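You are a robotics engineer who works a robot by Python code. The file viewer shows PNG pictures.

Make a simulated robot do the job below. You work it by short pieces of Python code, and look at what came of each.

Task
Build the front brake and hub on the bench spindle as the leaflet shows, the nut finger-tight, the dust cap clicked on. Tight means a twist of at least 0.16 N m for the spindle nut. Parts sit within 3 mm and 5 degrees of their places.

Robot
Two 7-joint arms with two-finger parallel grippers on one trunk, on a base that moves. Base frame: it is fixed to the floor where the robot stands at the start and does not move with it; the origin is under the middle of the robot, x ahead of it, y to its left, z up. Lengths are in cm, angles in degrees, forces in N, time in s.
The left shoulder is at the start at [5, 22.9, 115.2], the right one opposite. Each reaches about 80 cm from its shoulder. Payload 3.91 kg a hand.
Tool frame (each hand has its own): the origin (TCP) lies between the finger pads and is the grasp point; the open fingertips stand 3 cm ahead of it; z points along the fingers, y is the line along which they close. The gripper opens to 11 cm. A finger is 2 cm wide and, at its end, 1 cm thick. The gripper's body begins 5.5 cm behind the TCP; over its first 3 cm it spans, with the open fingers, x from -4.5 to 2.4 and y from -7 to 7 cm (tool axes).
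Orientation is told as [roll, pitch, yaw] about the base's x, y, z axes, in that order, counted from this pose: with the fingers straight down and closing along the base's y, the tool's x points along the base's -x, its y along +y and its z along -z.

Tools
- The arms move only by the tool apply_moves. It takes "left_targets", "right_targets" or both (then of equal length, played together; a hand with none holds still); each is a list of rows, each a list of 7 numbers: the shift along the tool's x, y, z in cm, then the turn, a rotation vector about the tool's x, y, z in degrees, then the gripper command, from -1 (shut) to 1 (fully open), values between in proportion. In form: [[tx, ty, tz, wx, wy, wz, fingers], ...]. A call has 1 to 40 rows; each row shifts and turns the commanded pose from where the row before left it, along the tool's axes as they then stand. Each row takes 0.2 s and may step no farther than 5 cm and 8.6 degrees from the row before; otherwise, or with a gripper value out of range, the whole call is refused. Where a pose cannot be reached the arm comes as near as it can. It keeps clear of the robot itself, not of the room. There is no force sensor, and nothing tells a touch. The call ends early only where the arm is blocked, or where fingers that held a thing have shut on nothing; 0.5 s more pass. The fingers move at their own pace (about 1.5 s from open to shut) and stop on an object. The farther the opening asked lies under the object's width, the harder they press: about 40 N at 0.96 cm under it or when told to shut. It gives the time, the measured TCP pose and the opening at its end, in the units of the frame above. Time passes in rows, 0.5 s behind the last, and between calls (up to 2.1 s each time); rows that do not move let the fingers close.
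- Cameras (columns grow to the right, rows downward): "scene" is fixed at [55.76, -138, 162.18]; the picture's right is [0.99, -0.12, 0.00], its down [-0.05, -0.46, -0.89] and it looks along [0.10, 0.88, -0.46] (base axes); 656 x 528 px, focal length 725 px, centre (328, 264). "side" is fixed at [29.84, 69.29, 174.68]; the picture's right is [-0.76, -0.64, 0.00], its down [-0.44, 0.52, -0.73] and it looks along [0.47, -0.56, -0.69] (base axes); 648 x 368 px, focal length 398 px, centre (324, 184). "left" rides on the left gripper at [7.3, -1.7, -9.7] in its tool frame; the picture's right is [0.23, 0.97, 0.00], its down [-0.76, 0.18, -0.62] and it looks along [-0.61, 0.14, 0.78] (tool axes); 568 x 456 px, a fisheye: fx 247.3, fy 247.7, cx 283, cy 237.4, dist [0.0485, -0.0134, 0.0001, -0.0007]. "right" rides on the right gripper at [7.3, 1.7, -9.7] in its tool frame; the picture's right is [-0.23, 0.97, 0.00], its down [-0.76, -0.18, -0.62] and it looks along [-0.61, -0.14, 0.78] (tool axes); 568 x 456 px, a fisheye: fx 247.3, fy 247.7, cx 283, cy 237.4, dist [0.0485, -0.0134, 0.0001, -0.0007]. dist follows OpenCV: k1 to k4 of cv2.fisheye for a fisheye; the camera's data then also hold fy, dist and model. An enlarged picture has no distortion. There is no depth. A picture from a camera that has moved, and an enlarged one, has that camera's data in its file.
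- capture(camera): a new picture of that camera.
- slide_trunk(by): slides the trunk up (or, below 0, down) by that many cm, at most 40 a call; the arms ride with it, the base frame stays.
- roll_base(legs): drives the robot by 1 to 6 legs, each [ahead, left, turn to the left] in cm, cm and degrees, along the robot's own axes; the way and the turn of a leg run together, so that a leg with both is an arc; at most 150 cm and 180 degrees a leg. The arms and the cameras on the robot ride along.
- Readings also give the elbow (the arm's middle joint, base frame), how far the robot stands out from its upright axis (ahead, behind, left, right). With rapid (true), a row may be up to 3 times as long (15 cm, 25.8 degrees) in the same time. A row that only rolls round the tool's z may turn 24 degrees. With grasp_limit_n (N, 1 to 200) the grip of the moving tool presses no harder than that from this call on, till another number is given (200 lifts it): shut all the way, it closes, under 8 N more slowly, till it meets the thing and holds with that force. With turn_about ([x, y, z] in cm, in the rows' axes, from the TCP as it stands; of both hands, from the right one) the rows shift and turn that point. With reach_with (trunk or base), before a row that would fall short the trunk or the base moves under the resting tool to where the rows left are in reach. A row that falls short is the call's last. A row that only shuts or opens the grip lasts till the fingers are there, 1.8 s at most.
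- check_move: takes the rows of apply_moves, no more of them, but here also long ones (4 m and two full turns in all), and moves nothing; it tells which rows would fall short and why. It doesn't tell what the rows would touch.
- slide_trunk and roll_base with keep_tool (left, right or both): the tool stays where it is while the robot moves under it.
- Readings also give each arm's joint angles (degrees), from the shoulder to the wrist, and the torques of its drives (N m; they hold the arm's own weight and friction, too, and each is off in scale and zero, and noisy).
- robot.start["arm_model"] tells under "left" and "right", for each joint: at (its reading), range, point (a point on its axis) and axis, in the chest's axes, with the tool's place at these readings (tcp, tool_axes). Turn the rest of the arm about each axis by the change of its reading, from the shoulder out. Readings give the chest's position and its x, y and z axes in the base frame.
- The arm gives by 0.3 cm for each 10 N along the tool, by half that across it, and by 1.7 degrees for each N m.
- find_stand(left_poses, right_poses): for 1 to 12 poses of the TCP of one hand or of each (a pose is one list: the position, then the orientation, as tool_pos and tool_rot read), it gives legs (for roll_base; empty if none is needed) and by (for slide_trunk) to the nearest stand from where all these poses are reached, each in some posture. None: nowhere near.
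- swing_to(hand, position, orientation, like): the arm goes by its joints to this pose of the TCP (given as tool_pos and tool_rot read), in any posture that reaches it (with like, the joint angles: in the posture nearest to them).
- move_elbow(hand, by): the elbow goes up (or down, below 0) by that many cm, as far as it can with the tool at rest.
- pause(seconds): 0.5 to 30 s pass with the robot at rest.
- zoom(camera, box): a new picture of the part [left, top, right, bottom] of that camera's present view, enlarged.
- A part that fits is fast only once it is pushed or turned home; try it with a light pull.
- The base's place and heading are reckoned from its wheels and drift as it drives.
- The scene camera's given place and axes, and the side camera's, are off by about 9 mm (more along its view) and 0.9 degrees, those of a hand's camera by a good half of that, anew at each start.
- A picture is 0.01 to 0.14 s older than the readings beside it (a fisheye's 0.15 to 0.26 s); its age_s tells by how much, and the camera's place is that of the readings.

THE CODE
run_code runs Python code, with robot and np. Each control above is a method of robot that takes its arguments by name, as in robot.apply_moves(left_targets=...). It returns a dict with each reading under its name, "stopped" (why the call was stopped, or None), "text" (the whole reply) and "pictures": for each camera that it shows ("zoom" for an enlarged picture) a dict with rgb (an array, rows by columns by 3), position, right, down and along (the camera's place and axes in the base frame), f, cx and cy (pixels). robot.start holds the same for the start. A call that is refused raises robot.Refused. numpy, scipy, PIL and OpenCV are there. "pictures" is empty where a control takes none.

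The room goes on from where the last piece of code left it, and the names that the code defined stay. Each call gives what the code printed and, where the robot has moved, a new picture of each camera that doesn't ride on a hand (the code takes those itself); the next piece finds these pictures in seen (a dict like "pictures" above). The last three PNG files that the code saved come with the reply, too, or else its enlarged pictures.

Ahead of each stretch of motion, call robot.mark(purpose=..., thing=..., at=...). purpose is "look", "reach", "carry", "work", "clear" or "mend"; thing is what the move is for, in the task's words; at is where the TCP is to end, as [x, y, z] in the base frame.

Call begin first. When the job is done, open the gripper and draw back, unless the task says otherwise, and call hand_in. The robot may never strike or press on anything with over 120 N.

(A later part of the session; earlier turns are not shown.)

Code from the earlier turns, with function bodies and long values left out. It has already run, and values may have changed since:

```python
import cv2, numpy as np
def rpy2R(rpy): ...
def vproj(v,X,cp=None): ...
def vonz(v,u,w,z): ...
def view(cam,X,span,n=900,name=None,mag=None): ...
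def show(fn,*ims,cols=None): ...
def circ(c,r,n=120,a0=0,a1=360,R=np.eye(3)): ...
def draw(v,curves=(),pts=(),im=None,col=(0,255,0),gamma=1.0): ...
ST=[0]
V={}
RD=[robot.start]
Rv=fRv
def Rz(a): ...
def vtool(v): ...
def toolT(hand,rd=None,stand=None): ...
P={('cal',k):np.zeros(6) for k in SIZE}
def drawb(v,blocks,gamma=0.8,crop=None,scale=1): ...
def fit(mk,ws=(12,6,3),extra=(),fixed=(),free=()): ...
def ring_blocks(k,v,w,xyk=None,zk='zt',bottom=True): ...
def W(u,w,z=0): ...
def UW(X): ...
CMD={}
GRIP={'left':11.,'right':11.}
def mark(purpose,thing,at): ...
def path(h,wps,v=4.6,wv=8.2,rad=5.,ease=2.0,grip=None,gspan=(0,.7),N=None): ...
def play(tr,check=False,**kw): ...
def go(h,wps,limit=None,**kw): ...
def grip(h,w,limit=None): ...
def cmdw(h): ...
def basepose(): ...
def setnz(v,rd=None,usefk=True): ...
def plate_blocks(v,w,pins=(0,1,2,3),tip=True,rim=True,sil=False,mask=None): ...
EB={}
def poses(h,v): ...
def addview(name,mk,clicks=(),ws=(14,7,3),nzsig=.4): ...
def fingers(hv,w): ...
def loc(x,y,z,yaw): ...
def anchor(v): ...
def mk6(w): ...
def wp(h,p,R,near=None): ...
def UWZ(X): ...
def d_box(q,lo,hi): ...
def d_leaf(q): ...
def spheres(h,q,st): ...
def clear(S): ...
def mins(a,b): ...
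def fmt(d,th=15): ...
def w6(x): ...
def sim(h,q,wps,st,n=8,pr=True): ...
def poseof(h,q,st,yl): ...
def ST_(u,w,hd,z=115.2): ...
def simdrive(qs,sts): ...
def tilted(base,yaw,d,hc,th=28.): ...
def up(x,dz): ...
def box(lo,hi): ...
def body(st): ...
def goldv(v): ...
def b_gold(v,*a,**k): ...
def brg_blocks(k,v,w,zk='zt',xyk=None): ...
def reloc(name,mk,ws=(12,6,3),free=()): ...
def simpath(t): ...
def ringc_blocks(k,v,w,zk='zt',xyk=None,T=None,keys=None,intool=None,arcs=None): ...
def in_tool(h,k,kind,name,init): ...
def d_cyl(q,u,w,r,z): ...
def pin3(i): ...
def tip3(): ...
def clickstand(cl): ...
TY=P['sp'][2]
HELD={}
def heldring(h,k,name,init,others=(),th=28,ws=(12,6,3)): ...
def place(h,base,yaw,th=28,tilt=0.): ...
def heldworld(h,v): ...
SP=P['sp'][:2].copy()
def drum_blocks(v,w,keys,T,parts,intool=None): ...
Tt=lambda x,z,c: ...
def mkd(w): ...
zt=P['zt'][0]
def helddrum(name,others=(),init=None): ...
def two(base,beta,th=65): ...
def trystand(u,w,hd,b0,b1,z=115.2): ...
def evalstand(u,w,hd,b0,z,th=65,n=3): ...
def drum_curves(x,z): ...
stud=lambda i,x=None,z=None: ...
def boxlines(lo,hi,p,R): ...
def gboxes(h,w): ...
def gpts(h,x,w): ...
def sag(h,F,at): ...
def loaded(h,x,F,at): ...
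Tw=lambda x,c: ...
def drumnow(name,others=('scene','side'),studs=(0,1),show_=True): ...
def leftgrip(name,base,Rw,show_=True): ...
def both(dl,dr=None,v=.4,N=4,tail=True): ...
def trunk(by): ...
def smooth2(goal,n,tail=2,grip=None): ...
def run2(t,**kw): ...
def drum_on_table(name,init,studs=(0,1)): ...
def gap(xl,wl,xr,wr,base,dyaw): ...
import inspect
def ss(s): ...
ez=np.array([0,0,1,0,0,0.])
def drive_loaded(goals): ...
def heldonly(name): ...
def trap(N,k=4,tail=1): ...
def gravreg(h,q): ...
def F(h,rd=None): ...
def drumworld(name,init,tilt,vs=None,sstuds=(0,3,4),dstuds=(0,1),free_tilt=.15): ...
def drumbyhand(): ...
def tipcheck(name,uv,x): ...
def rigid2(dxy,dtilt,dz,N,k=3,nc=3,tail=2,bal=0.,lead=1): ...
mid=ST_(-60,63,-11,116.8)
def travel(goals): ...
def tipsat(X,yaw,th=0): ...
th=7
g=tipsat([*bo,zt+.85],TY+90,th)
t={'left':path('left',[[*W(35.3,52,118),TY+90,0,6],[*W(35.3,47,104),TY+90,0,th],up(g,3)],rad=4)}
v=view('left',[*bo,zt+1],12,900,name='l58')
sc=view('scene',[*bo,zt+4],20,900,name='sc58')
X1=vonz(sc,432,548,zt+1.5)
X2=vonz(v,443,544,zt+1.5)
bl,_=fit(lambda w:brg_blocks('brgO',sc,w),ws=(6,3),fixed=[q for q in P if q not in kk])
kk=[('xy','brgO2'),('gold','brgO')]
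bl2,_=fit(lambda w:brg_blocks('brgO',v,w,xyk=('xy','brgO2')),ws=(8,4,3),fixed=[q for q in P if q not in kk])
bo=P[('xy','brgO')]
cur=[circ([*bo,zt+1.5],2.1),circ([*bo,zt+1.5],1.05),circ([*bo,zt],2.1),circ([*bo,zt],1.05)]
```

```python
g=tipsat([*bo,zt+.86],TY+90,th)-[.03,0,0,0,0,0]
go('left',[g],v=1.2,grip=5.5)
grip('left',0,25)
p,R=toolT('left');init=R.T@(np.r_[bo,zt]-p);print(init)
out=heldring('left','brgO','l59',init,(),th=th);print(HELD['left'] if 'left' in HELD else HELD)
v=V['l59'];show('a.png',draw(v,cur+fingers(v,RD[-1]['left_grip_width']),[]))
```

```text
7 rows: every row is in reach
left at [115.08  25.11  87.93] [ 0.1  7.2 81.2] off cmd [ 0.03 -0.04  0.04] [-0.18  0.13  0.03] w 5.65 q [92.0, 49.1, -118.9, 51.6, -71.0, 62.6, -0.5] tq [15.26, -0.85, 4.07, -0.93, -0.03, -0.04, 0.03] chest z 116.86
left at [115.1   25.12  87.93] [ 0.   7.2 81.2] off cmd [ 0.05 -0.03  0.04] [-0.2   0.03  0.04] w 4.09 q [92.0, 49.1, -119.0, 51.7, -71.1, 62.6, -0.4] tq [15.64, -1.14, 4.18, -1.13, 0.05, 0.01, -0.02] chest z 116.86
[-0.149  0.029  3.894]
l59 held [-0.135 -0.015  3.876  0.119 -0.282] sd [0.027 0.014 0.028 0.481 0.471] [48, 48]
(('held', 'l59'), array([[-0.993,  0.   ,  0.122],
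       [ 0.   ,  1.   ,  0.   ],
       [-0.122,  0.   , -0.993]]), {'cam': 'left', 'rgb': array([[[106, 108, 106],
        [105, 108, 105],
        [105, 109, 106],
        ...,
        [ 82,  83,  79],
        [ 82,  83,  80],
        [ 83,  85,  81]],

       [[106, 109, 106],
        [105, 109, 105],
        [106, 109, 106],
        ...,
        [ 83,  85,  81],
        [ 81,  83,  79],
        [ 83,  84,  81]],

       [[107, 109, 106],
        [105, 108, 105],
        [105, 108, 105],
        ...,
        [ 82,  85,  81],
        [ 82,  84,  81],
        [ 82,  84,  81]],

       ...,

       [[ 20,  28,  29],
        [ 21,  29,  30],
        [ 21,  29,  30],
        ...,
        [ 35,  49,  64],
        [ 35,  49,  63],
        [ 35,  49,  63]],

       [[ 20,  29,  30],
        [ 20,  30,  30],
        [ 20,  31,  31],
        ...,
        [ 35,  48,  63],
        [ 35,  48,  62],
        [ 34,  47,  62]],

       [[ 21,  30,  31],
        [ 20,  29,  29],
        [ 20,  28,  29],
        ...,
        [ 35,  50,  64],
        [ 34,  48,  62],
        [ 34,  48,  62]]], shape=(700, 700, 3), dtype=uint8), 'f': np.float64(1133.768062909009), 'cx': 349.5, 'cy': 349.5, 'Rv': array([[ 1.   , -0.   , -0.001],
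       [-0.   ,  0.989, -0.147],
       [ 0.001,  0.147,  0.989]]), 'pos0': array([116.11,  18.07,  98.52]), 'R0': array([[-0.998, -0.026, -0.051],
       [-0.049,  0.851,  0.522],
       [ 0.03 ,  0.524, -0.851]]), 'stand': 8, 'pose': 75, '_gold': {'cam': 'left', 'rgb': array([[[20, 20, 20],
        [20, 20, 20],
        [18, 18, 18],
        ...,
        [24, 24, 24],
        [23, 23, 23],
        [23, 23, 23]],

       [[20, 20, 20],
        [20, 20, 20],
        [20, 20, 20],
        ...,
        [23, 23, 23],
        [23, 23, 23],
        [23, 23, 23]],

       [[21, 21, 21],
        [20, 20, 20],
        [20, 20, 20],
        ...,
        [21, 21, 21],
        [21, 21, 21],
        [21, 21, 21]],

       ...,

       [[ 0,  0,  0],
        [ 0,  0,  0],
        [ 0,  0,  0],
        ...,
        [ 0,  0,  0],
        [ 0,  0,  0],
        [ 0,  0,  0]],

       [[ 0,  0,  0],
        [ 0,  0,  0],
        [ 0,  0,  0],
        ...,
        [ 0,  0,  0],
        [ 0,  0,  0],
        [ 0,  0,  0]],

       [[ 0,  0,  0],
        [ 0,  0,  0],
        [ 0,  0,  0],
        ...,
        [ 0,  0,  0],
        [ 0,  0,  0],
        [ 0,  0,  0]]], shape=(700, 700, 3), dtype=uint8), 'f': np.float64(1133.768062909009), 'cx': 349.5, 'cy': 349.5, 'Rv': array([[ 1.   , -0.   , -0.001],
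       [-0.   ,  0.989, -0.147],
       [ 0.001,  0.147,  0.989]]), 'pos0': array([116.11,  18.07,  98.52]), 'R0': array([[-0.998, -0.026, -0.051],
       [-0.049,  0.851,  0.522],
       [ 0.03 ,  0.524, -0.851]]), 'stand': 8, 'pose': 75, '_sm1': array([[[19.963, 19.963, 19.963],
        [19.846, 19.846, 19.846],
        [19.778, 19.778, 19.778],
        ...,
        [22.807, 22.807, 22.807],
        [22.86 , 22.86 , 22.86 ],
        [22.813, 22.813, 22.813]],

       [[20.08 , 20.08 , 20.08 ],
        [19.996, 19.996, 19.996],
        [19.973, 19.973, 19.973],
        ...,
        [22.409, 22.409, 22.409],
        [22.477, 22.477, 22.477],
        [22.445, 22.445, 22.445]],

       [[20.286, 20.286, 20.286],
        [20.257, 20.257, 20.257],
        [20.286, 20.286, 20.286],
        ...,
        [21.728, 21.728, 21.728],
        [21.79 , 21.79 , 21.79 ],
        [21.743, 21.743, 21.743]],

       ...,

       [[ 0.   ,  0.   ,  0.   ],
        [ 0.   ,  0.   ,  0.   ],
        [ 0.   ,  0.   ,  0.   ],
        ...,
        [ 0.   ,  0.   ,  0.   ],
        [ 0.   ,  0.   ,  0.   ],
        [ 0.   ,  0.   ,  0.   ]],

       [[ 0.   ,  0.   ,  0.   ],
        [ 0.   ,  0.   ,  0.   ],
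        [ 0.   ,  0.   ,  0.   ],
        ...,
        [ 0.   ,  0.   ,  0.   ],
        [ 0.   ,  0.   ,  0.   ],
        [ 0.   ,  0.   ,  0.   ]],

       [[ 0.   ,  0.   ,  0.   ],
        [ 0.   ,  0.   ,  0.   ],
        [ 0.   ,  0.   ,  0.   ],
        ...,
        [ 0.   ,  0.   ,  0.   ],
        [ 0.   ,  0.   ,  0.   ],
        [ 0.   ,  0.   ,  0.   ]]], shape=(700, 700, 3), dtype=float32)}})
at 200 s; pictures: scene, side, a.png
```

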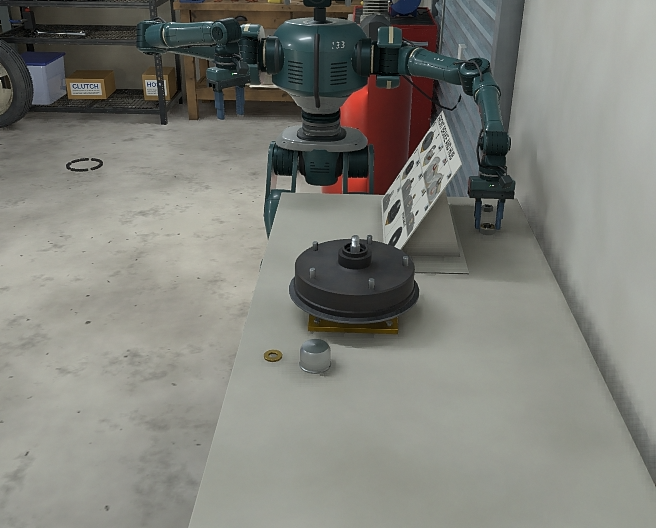

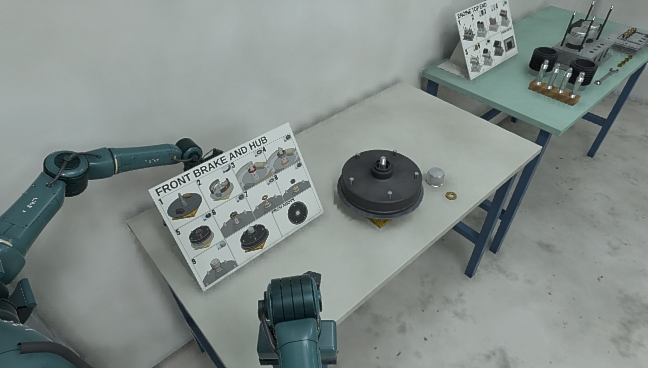

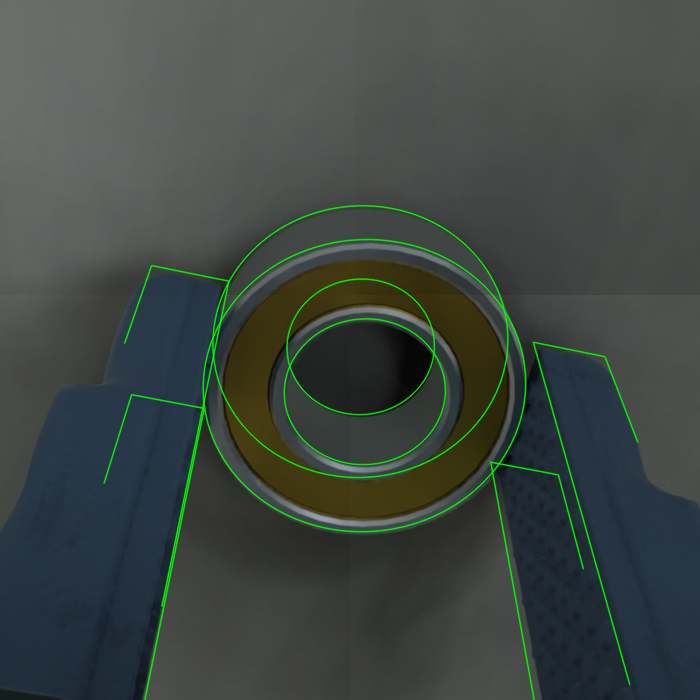

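```python
nut0=vonz(sc,433,314,zt+1.3);print(nut0,UW(nut0[:2]))
import io,contextlib
res=[]
q0=RD[-1]['right_joint angles']
for z in(116.8,125):
 for u in(-25,-15,-5,3):
  for w in(98,106,114):
   for hd in(-70,-55,-40,-25,-10,5):
    st=ST_(u,w,hd,z)
    sh=np.array(st[:2])+(Rz(st[2])@[5,-22.9,0])[:2]
    if np.linalg.norm(np.r_[nut0[:2]-sh,106-z])>60.2: continue
    tr=[*(np.r_[st[:2],0]+Rz(st[2])@[36,-21,z]),st[2]-130]
    for yaw in(-269,-89):
        f=io.StringIO()
        with contextlib.redirect_stdout(f): q=sim('right',q0,[tr,tr,[*W(33,66,104),yaw],[*nut0[:2],zt+3.3,yaw]],st,n=4)
        res.append((z,u,w,hd,yaw,f.getvalue().strip().split('\n')[-1]))
import re
def lf(s):
    m=re.search(r"'leaf': (-?[\d.]+)",s);return float(m.group(1)) if m else 99
for r_ in sorted(res,key=lambda r:-lf(r[-1]))[:25]: print(r_)
```

```text
[119.175  38.249  85.348] [36.004 55.263]
(125, 3, 98, 5, -269, "   right q [  94.   91. -132.  111. -105.   56.  110.] err 0.0 marg 10 elbow [ 14.  45. 124.] {'wall': 4.1, 'leaf': 0.4, 'table': 0.8}")
(125, 3, 98, 5, -89, "   right q [  83.   91. -120.  111. -105.   55.  -70.] err 0.0 marg 10 elbow [ 14.  45. 124.] {'wall': 4.1, 'leaf': 0.4, 'table': 0.8}")
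(125, -5, 98, 5, -269, "   right q [  89.   77. -124.   96.  -95.   55.  105.] err 0.0 marg 23 elbow [ 13.  47. 124.] {'wall': 4.1, 'leaf': 0.1, 'table': 0.8}")
(125, 3, 98, -10, -269, "   right q [  87.   65. -122.  101.  -99.   56.  109.] err 0.0 marg 21 elbow [ 13.  45. 123.] {'wall': 4.1, 'leaf': 0.1, 'table': 0.8}")
(125, -5, 114, 5, -269, "   right q [  89.   78. -129.   67.  -72.   54.   68.] err 0.0 marg 18 elbow [ 12.  62. 124.] {'wall': 4.1, 'leaf': -0.1, 'table': 0.8}")
(125, 3, 106, 5, -89, "   right q [  90.   95. -126.   99.  -96.   55.  -89.] err 0.0 marg 19 elbow [ 12.  53. 124.] {'wall': 4.1, 'leaf': -0.2, 'table': 0.8}")
(125, 3, 114, 5, -89, "   right q [  97.   94. -132.   83.  -85.   55. -108.] err 0.0 marg 15 elbow [ 12.  61. 124.] {'wall': 4.1, 'leaf': -0.2, 'table': 0.8}")
(125, -5, 106, 5, -269, "   right q [  90.   80. -126.   84.  -86.   54.   88.] err 0.0 marg 21 elbow [ 12.  54. 124.] {'wall': 4.1, 'leaf': -0.3, 'table': 0.8}")
(125, -5, 98, 5, -89, "   right q [  80.   78. -113.   96.  -96.   57.  -75.] err 0.0 marg 25 elbow [ 12.  46. 123.] {'wall': 4.1, 'leaf': -0.4, 'table': 0.8}")
(125, -5, 114, 5, -89, "   right q [  82.   79. -120.   67.  -75.   55. -112.] err 0.0 marg 27 elbow [ 12.  62. 123.] {'wall': 4.1, 'leaf': -0.4, 'table': 0.8}")
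(125, 3, 106, 5, -269, "   right q [ 101.   96. -136.   99.  -97.   56.   91.] err 0.0 marg 11 elbow [ 11.  53. 123.] {'wall': 4.1, 'leaf': -0.5, 'table': 0.8}")
(125, 3, 114, 5, -269, "   right q [ 108.   95. -142.   83.  -87.   56.   72.] err 0.0 marg 5 elbow [ 12.  61. 123.] {'wall': 4.1, 'leaf': -0.5, 'table': 0.8}")
(125, -5, 106, 5, -89, "   right q [  82.   81. -116.   84.  -87.   56.  -92.] err 0.0 marg 31 elbow [ 11.  54. 123.] {'wall': 4.1, 'leaf': -0.6, 'table': 0.8}")
(125, 3, 106, -10, -269, "   right q [  86.   69. -121.   90.  -91.   56.   91.] err 0.0 marg 26 elbow [ 11.  52. 123.] {'wall': 4.1, 'leaf': -0.6, 'table': 0.8}")
(125, 3, 114, -10, -269, "   right q [  84.   69. -120.   74.  -81.   56.   73.] err 0.0 marg 27 elbow [ 11.  61. 123.] {'wall': 4.1, 'leaf': -0.6, 'table': 0.8}")
(125, -5, 98, -10, -269, "   right q [  84.   53. -117.   83.  -90.   58.  101.] err 0.0 marg 30 elbow [ 11.  48. 122.] {'wall': 4.1, 'leaf': -0.8, 'table': 0.8}")
(125, 3, 98, -25, -269, "   right q [  85.   42. -118.   87.  -93.   59.  102.] err 0.0 marg 29 elbow [ 12.  47. 122.] {'wall': 4.1, 'leaf': -0.9, 'table': 0.8}")
(125, 3, 98, -10, -89, "   right q [  77.   67. -109.  101. -102.   61.  -72.] err 0.0 marg 21 elbow [ 12.  45. 121.] {'wall': 4.1, 'leaf': -0.9, 'table': 0.8}")
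(125, -15, 98, 5, -269, "   right q [  82.   61. -116.   71.  -82.   58.   94.] err 0.0 marg 31 elbow [ 11.  51. 122.] {'wall': 4.1, 'leaf': -1.1, 'table': 0.8}")
(125, -15, 114, 5, -269, "   right q [  72.   55. -111.   29.  -62.   64.   54.] err 0.0 marg 27 elbow [ 12.  69. 118.] {'wall': 4.1, 'leaf': -1.2, 'table': 0.8}")
(125, 3, 106, -10, -89, "   right q [  78.   71. -110.   90.  -94.   59.  -89.] err 0.0 marg 29 elbow [ 10.  52. 122.] {'wall': 4.1, 'leaf': -1.2, 'table': 0.8}")
(125, 3, 114, -10, -89, "   right q [  78.   70. -110.   74.  -85.   59. -107.] err 0.0 marg 36 elbow [ 11.  60. 122.] {'wall': 4.1, 'leaf': -1.2, 'table': 0.8}")
(125, -15, 114, 5, -89, "   right q [  70.   56. -103.   29.  -68.   66. -125.] err 0.0 marg 27 elbow [ 12.  69. 118.] {'wall': 4.1, 'leaf': -1.3, 'table': 0.8}")
(125, -5, 106, -10, -269, "   right q [  82.   56. -115.   71.  -84.   59.   85.] err 0.0 marg 32 elbow [ 10.  55. 122.] {'wall': 4.1, 'leaf': -1.4, 'table': 0.8}")
(125, -15, 106, 5, -269, "   right q [  79.   62. -114.   57.  -74.   59.   77.] err 0.0 marg 32 elbow [ 10.  59. 121.] {'wall': 4.1, 'leaf': -1.5, 'table': 0.8}")
at 200 s; pictures: none, as the robot has not moved
```

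```python
g=cmdw('left');trL=w6(loc(43,14,118,165));trL[5]=th
t={'left':path('left',[up(g,4),[*W(35.3,47,104),TY+90,0,th],[*W(35.3,52,119.5),TY+90,0,th],trL],rad=4)}
simpath(t);assert play(t,check=True)
mark('carry','outer bearing',[*SP[:2],101.7])
r=play(t)
qs={h:RD[-1][h+'_joint angles'] for h in CMD};stF=ST_(-47.5,6,0,116.8)
simdrive(qs,[np.r_[basepose(),116.8],mid,stF])
assert RD[-1]['left_grip_width']>3.8
r=travel([mid,stF])
cur=drum_curves([*P['sp'][:2],-7.88],89.62)
vl=view('left',W(0,0,96),40,1000,name='l60');setnz(vl);vr=view('right',W(0,0,96),40,1000,name='r60');setnz(vr)
show('a.png',draw(vl,cur,[]),draw(vr,cur,[]))
```

```text
left 19 rows q [ 132.   37. -107.  101.  -61.   89.   46.] err 0.00 marg 12 {'wall': 4.7, 'door': 9.7, 'leaf': 3.0, 'table': 2.6}
arms apart 20.6
19 rows: every row is in reach
left at [ 84.23  45.06 118.01] [-0.2  7.1 65.7] off cmd [0.01 0.2  0.01] [-0.17 -0.14  0.3 ] w 4.09 q [133.1, 36.4, -108.0, 101.6, -60.3, 87.8, 45.7] tq [12.37, -2.32, 5.48, -2.32, -0.13, -0.03, -0.01] chest z 116.89
   leg [ -1. -65.  80.] {'wall': 17.3, 'door': 18.6, 'leaf': 17.2, 'tleg': 6.5}
   leg [ 18. -56.  11.] {'table': 17.7, 'spindle': 10.7, 'plate': 13.2, 'tleg': 9.4}
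legs [[ -1.4 -64.7  79.7]
 [ 17.9 -55.6  11. ]]
base [27.709  1.018 -9.898] [-48.657   4.421] -1.0600760246937746 215.4 [ 72.39    7.441 117.888 155.193  -0.203   7.075] [  65.461  -26.726  111.031 -139.783    0.021   -0.047]
at 215 s; pictures: scene, side, a.png
```

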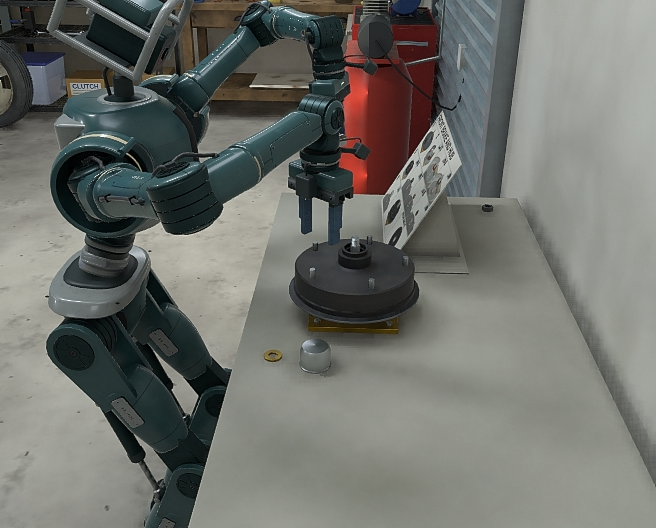

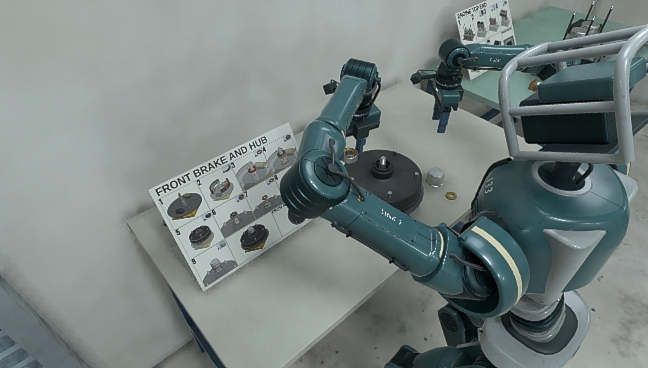

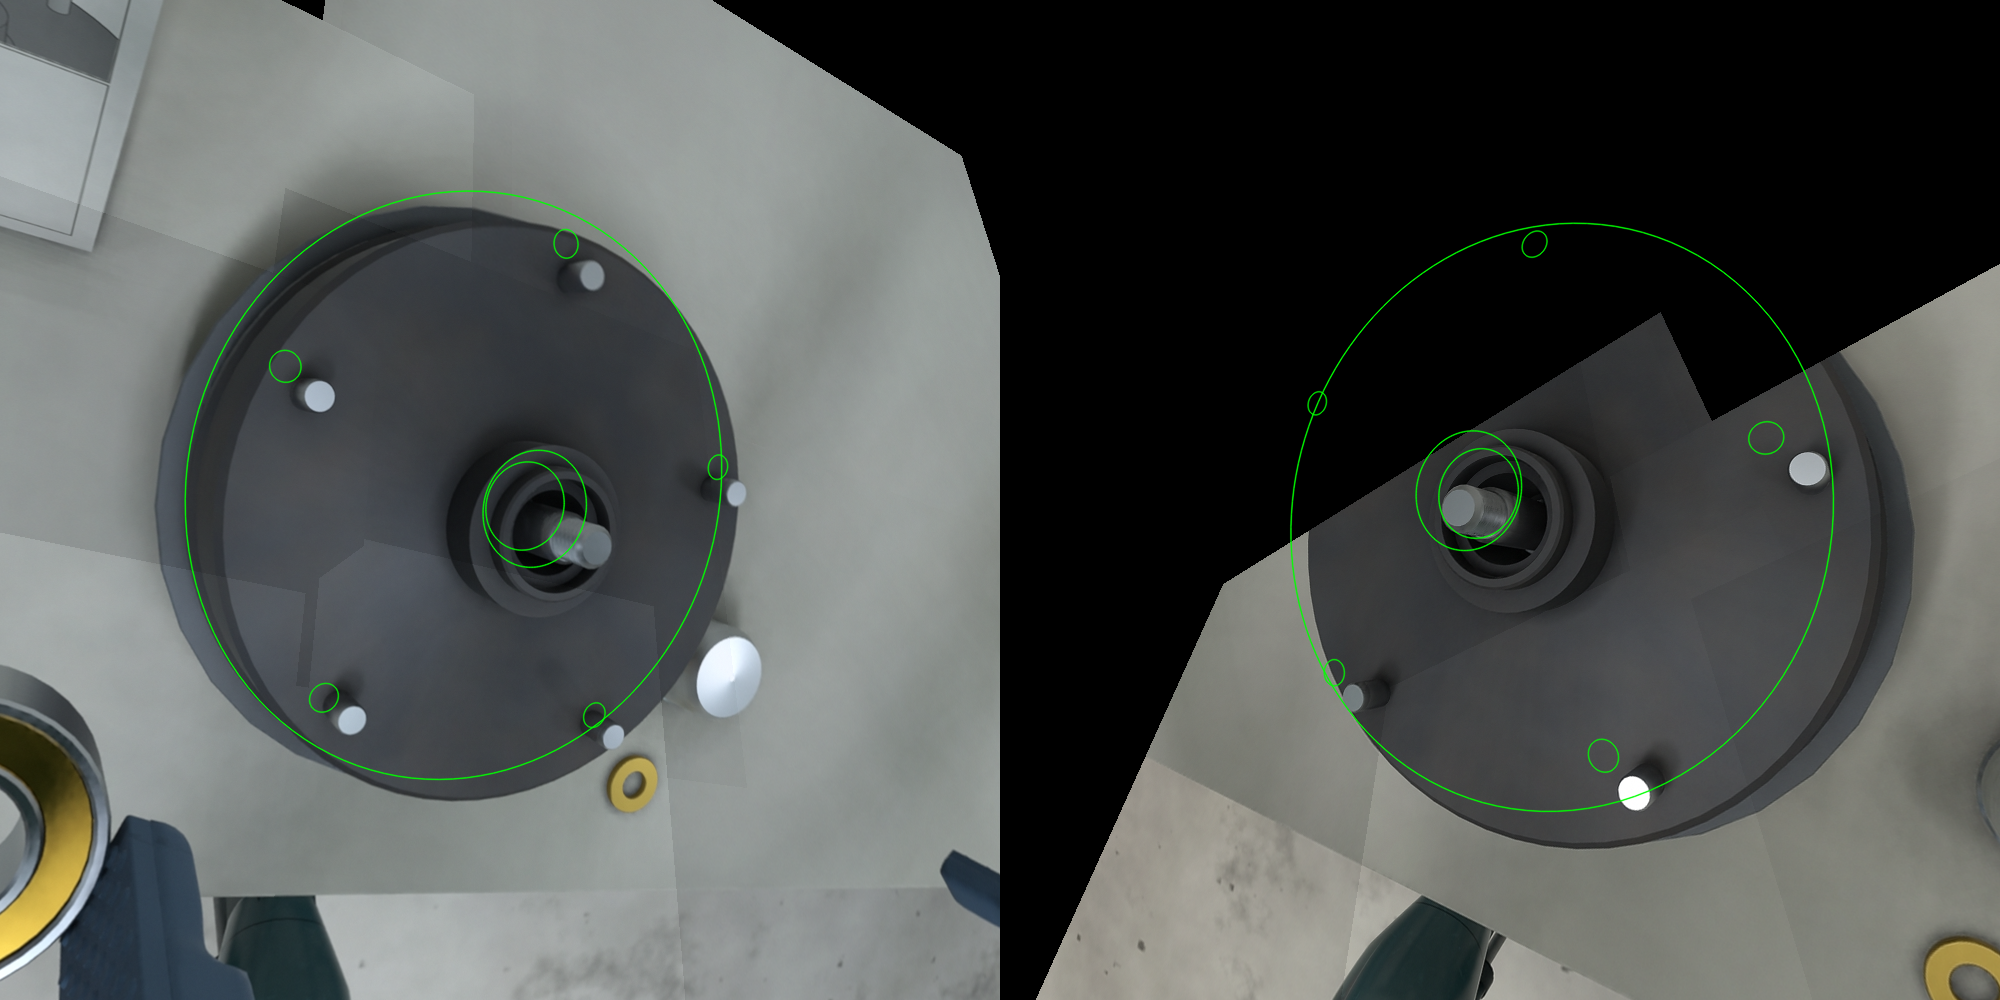

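```python
TD=lambda x,c:x[:3]+c@(Rv([-x[5],x[4],0])@Rz(x[3])).T
def studtop(i): return TD(P['drumS'],(Rz(72*i)@[10.25,0,7.07])[None])[0]
def near_stud(v,uv):
    d=[np.linalg.norm(np.ravel(vproj(v,studtop(i)))[:2]-uv) for i in range(5)];return int(np.argmin(d))
cl=[(vl,uv) for uv in[(592,275),(319,396),(352,720),(613,737),(736,493)]]+[(vr,uv) for uv in[(807,468),(634,793),(353,697)]]
ids=[near_stud(v,np.array(uv)) for v,uv in cl];print(ids)
print(clickstand([(v,studtop(i),uv) for (v,uv),i in zip(cl,ids)]))
mk=lambda w:drum_blocks(vl,w,['drumS'],TD,[0,1,2,3,4])+drum_blocks(vr,w,['drumS'],TD,ids[5:])+plate_blocks(vr,w,(),True,False)
reloc('st9',mk,(8,4,3));print(basepose(),UW(basepose()[:2]))
wz=P[('xy','washer')]
vw=view('right',[*wz,zt],8,700,name='r60w');sw=view('scene',[*wz,zt],8,700,name='sc60w');dw=view('side',[*wz,zt],8,700,name='sd60w')
cw=[circ([*wz,zt+.45],1.74),circ([*wz,zt+.45],.87),circ([*wz,zt],1.74)]
show('a.png',draw(vl,cur+[circ(tip3(),.6)],[]),draw(vr,cur+[circ(tip3(),.6)],[]));show('b.png',*[draw(v,cw,[]) for v in(vw,sw,dw)])
out=heldring('left','brgO','l60h',P[('held','l59')][:3],(),th=th)
```

```text
[0, 1, 2, 3, 4, 4, 3, 2]
[1.243 1.021 1.967]
None
stand [1.244 1.013 1.988] edges [24, 24, 24, 24, 24, 24, 24, 23, 25]
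[28.583  1.737 -9.31 ] [-47.903   5.266]
l60h held [-0.124 -0.018  3.863 -0.126 -0.151] sd [0.028 0.014 0.029 0.487 0.471] [48, 48]
at 215 s; pictures: a.png
```

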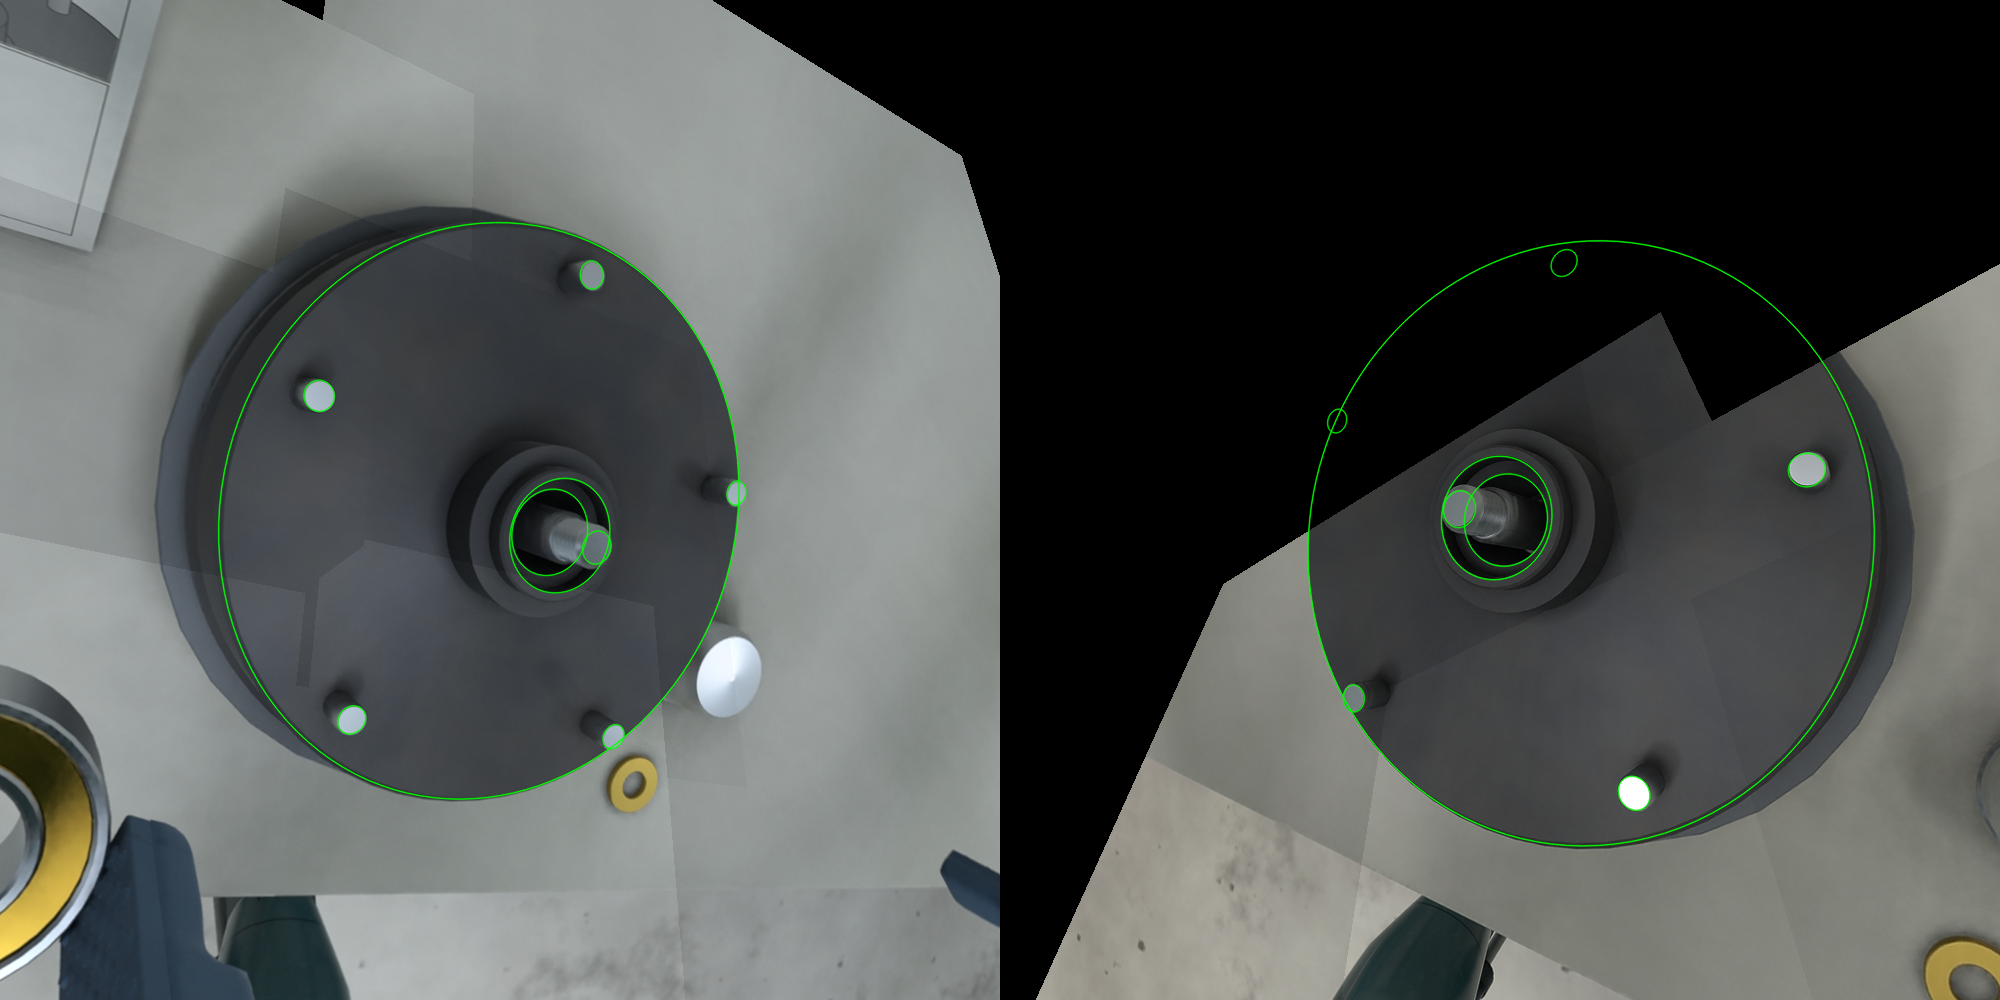

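```python
kk=[('xy','washer')]
bl,_=fit(lambda w:sum([ringc_blocks('washer',v,w) for v in(vw,sw,dw)],[]),ws=(12,6,3),fixed=[q for q in P if q not in kk]);wz=P[('xy','washer')];print(wz,[int(q[3]['ok'].sum()) for q in bl],[(k,P[k]) for k in P if 'washer' in str(k)])
gl=w6(place('left',np.r_[P['sp'][:2],101.6],150,th));gw=w6([*wz,zt+3.1,-160]);print(gl)
t={'left':path('left',[up(gl,4),gl],rad=3.5),'right':path('right',[up(gw,12),up(gw,2.5)],grip=5.0)}
simpath(t);print(play(t,check=True))
```

```text
[ 57.632 -26.503] [72, 56, 61, 58, 71, 59] [(('pt', 'washer'), array([ 57.64 , -26.477,  84.461])), (('xy', 'washer'), array([ 57.632, -26.503])), (('dim', 'washer'), array([1.736, 0.873, 0.454]))]
[ 74.802 -10.671 105.45  150.      0.      7.   ]
left 10 rows q [ 116.    4. -110.   81.  -66.   73.   50.] err 0.00 marg 27 {'spindle': 3.0, 'plate': 7.7}
right 10 rows q [  92.   62. -111.  130. -102.   75.   40.] err 0.00 marg 12 {'table': 3.1, 'spindle': 13.5, 'plate': 4.6, 'cap': 1.7}
arms apart 9.5
10 rows: every row is in reach
True
at 215 s; pictures: scene, side
```

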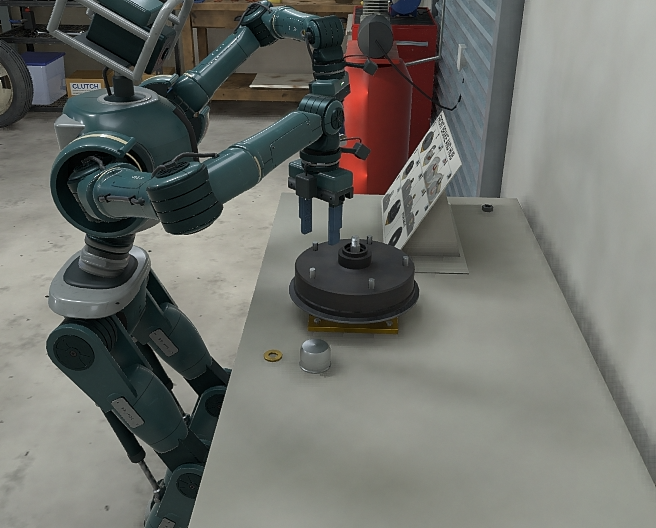

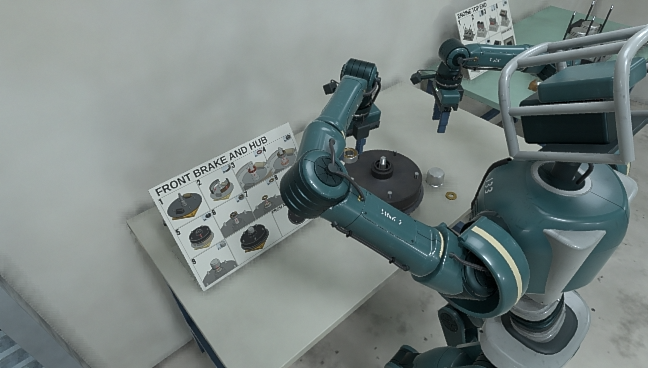

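```python
t={h:(np.vstack([a,a[-1:]]),np.r_[b,b[-1]]) for h,(a,b) in t.items()}
mark('carry','outer bearing',gl[:3]-[0,0,3.8])
r=play(t)
def overspindle(h,name,studs=(0,1,2,3,4),tip=False,show_=True):
    p,R=toolT(h);a=view(h,np.r_[P['sp'][:2],97]+R[:,0]*1.5,34,1100,name=name);setnz(a)
    addview(name,lambda w:drum_blocks(a,w,['drumS'],TD,list(studs)),ws=(12,6,3));bl=EB.pop(name)
    return a,bl
a,bl=overspindle('left','l61')
out=heldring('left','brgO','l61h',P[('held','l60h')][:3],(),th=th)
print(heldworld('left',a))
X=np.r_[P['sp'][:2],101.5];vs=[view(c,X,10,700,name=c+'61') for c in('scene','side')]
def brgcur(z,xy=None):
    xy=P['sp'][:2] if xy is None else xy;return [circ([*xy,z+1.5],2.1),circ([*xy,z+1.5],1.05),circ([*xy,z],2.1)]
show('a.png',drawb(a,bl,scale=.64,gamma=.7),draw(V['l61h'],brgcur(101.6)+[circ(tip3(),.6)],[]));show('b.png',*[draw(v,brgcur(101.6),[]) for v in vs])
```

```text
left at [ 74.99 -10.91 105.65] [  0.2   7.2 150.4] off cmd [ 0.19 -0.24  0.2 ] [-0.27 -0.07  0.36] w 4.09 q [115.6, 3.6, -110.3, 80.2, -66.4, 73.0, 49.8] tq [15.68, 0.79, 5.49, -2.32, -0.06, 0.07, 0.0] chest z 117.08
right at [ 57.59 -26.39  89.64] [   0.     0.1 -159.8] off cmd [-0.05  0.11 -0.01] [ 0.03 -0.09  0.19] w 4.95 q [91.0, 62.3, -109.6, 130.0, -102.0, 75.4, 39.8] tq [8.25, -0.01, 5.02, 1.61, -0.02, 0.12, -0.05] chest z 117.08
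l61 shift [ 0.01  0.09  0.09  0.01  0.18 -0.04] edges [24, 24, 7, 0, 24]
l61h held [-0.118 -0.016  3.852  0.067 -0.336] sd [0.027 0.014 0.028 0.492 0.492] [47, 48]
ring base - spindle [  0.18  -0.11 101.85] tilt [0.5 0.2]
[ 75.288 -10.938 101.849]
at 218 s; pictures: scene, side, a.png, b.png
```

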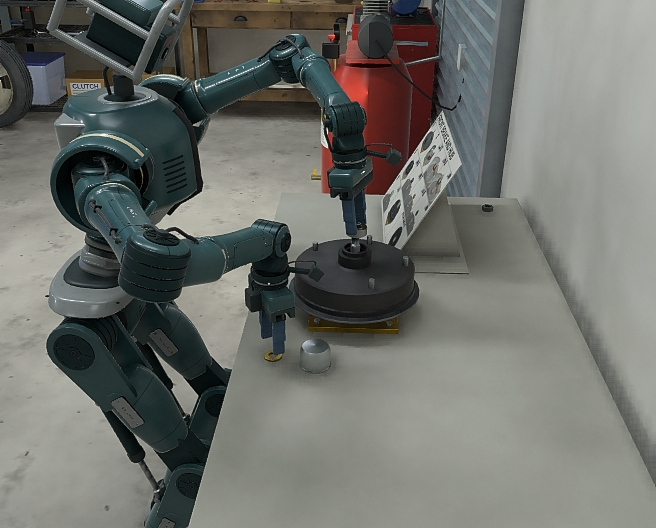

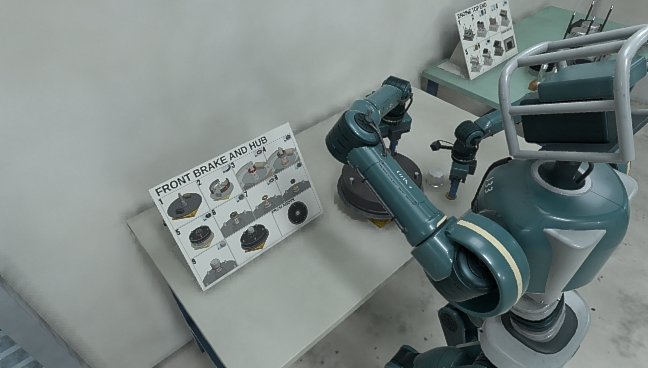

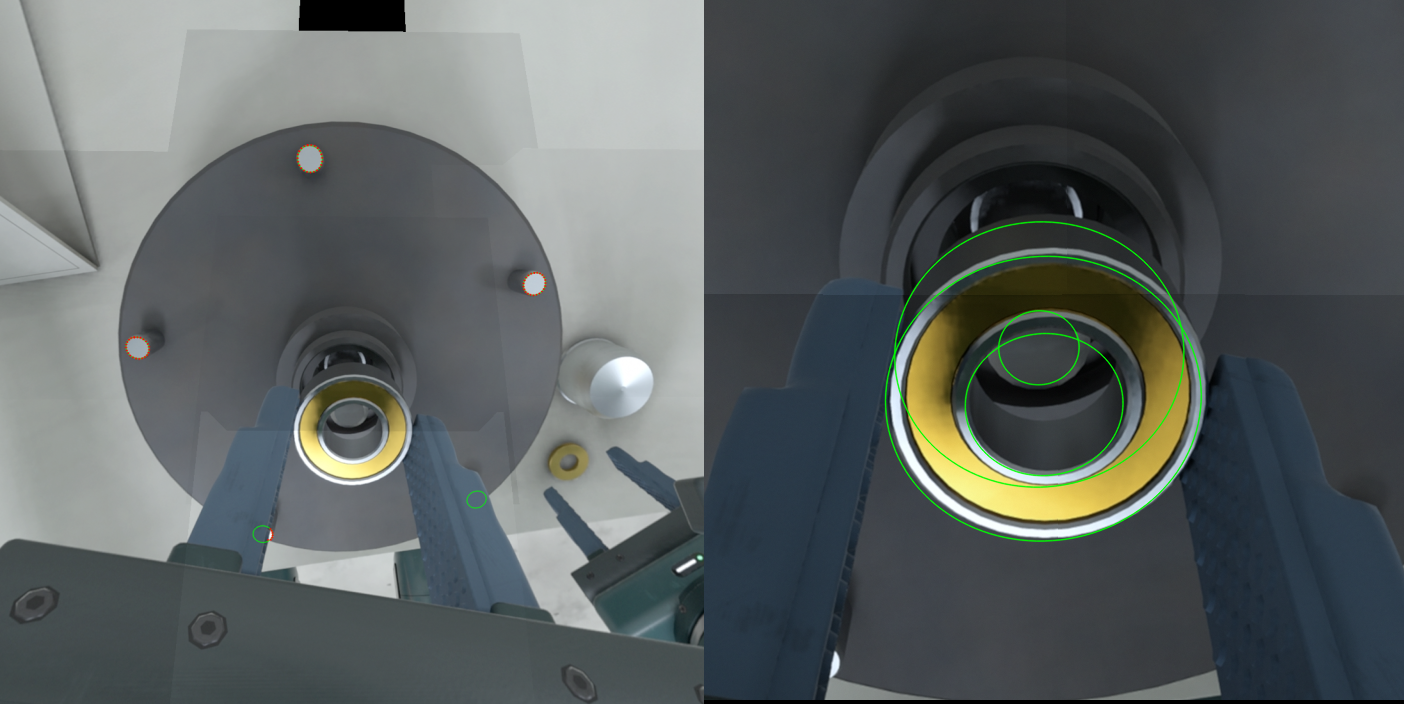

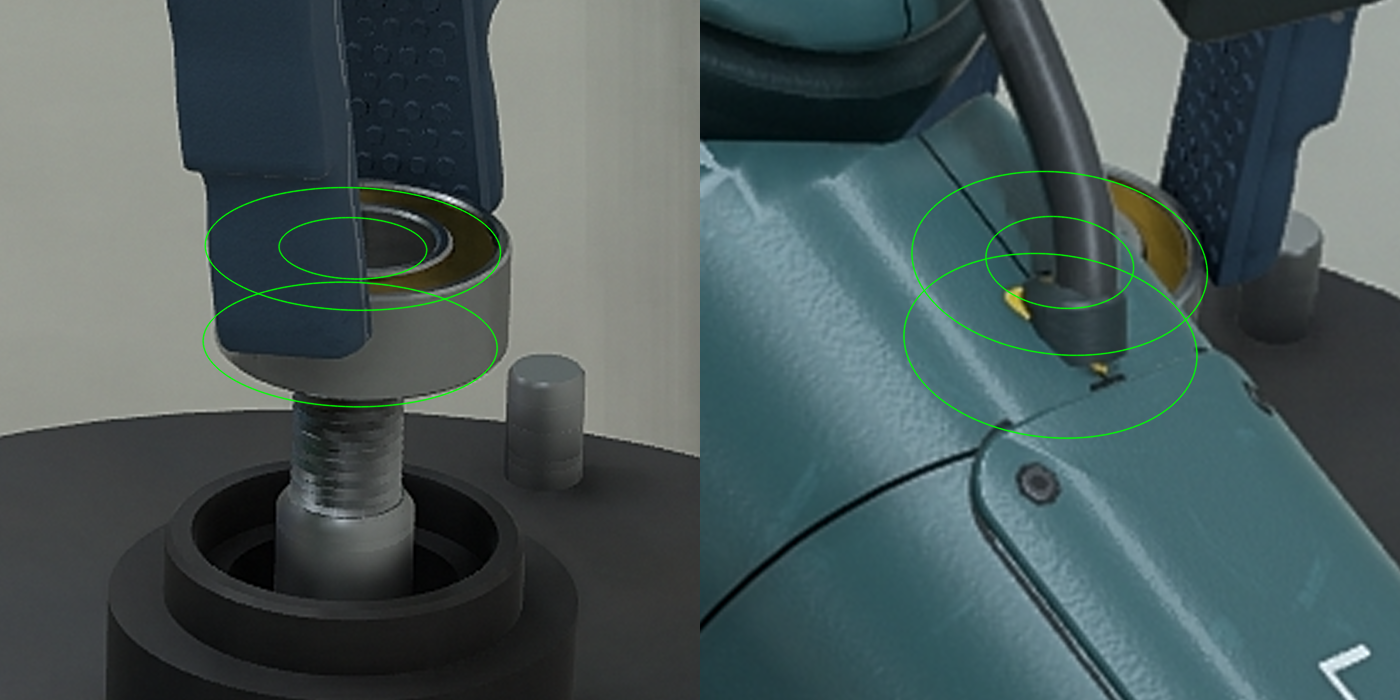

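```python
def nudge(h,d,N=5,tail=2,lead=2,grip=None,rot=(0,0,0),**kw):
    X0=cmdw(h);n=np.arange(1,N+tail+1);d=np.array(d,float)
    X=X0+np.outer(ss(n/lead),np.r_[d[:2],0,rot])+np.outer(ss(n/N)*.7+.3*np.minimum(n/N,1),ez*d[2])
    r=play({h:(X,np.full(len(n),GRIP[h] if grip is None else grip))},**kw);print('F',F(h),RD[-1]['time']);return r
r=nudge('left',[-.1,.06,-2.0],N=5)
a,bl=overspindle('left','l62',(0,1,4))
out=heldring('left','brgO','l62h',P[('held','l60h')][:3],(),th=th)
b_=heldworld('left',a)
X=np.r_[P['sp'][:2],100];vs=[view(c,X,10,700,name=c+'62') for c in('scene',)]
show('a.png',draw(V['l62h'],brgcur(b_[2])+[circ(tip3(),.6)],[]),draw(vs[0],brgcur(b_[2]),[]))
```

```text
left at [ 74.81 -10.72 103.53] [  0.2   7.2 150.4] off cmd [ 0.11 -0.11  0.08] [-0.27 -0.07  0.36] w 4.09 q [114.0, 3.7, -111.6, 81.9, -68.2, 70.6, 51.2] tq [15.5, 1.53, 5.57, -2.28, -0.05, 0.09, -0.03] chest z 117.08
F [-0.3 -0.2 -1.3] 219.1
l62 shift [-0.01  0.07 -0.01  0.08  0.33 -0.03] edges [24, 24, 24]
l62h held [-0.144 -0.014  3.884 -0.062 -0.576] sd [0.028 0.014 0.029 0.495 0.497] [48, 48]
ring base - spindle [-0.08  0.01 99.62] tilt [ 0.8 -0.1]
at 219 s; pictures: scene, side, a.png
```

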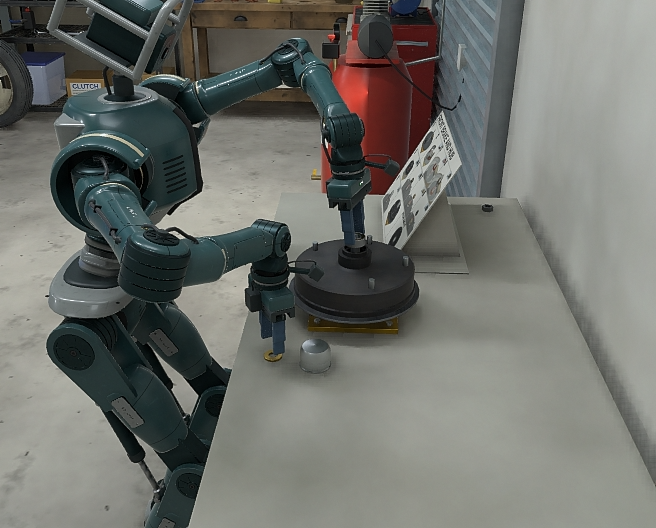

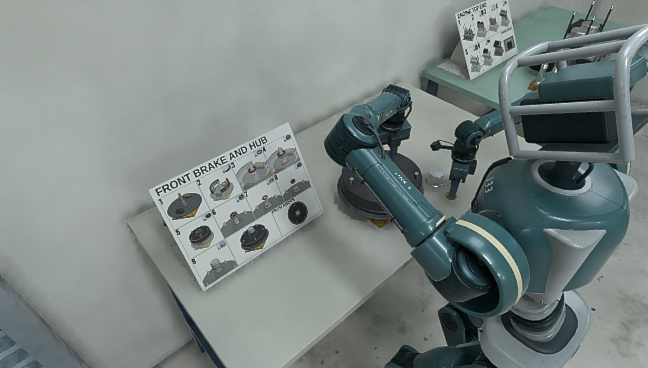

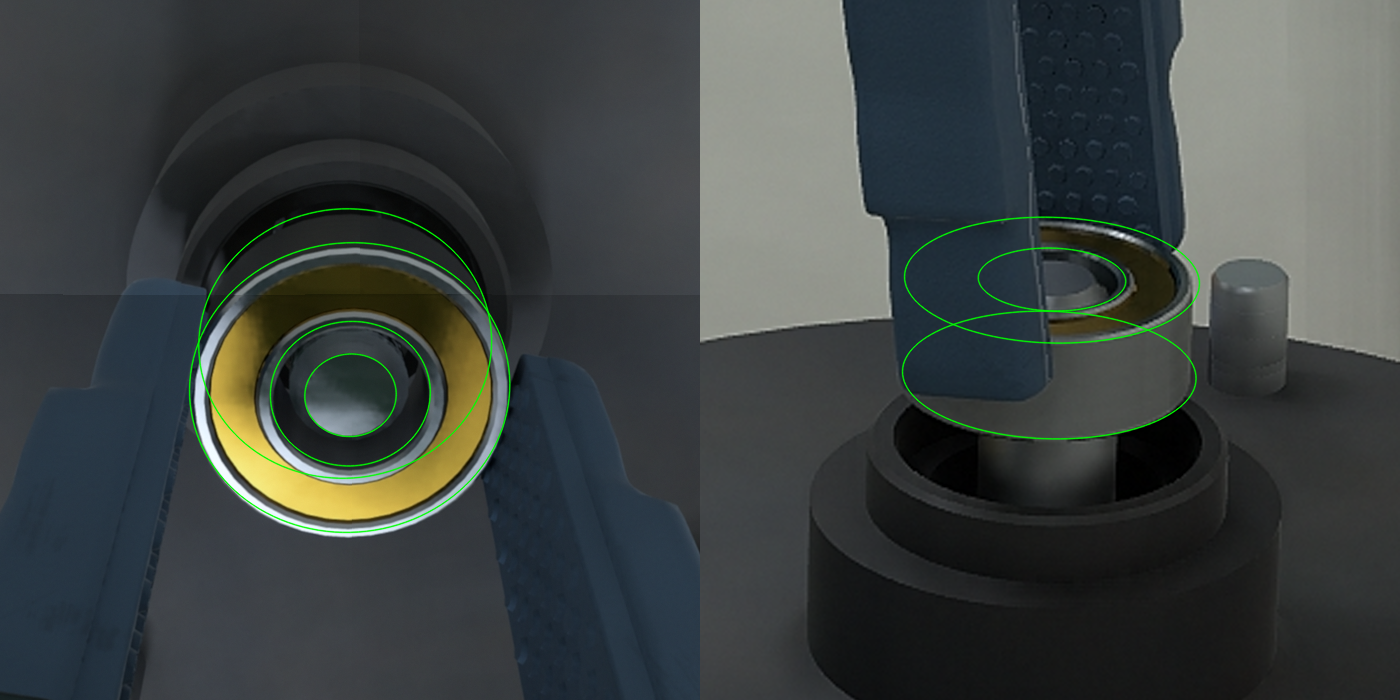

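```python
r=nudge('left',[.09,-.03,-1.95],N=7)
a,bl=overspindle('left','l63',(0,1,4))
out=heldring('left','brgO','l63h',P[('held','l60h')][:3],(),th=th)
b_=heldworld('left',a)
X=np.r_[P['sp'][:2],99];vs=[view(c,X,10,700,name=c+'63') for c in('scene',)]
show('a.png',draw(V['l63h'],brgcur(97.81)+[circ(tip3(),.6)],[]),draw(vs[0],brgcur(97.81),[]))
```

```text
left at [ 74.84 -10.85 101.76] [  0.1   6.9 150.3] off cmd [ 0.05 -0.21  0.26] [-0.04  0.14  0.28] w 4.09 q [112.4, 3.2, -112.7, 81.6, -69.4, 69.3, 51.5] tq [15.28, 1.01, 5.02, -2.05, -0.37, -0.62, 0.01] chest z 117.08
F [-2.6  3.1  1.5] 221.0
l63 shift [-0.03  0.08  0.01  0.09  0.4  -0.02] edges [24, 24, 24]
l63h held [-0.153 -0.027  3.828 -0.236 -2.218] sd [0.026 0.014 0.026 0.504 0.489] [48, 36]
ring base - spindle [ 0.04 -0.01 97.98] tilt [ 2.2 -1.3]
at 221 s; pictures: scene, side, a.png
```

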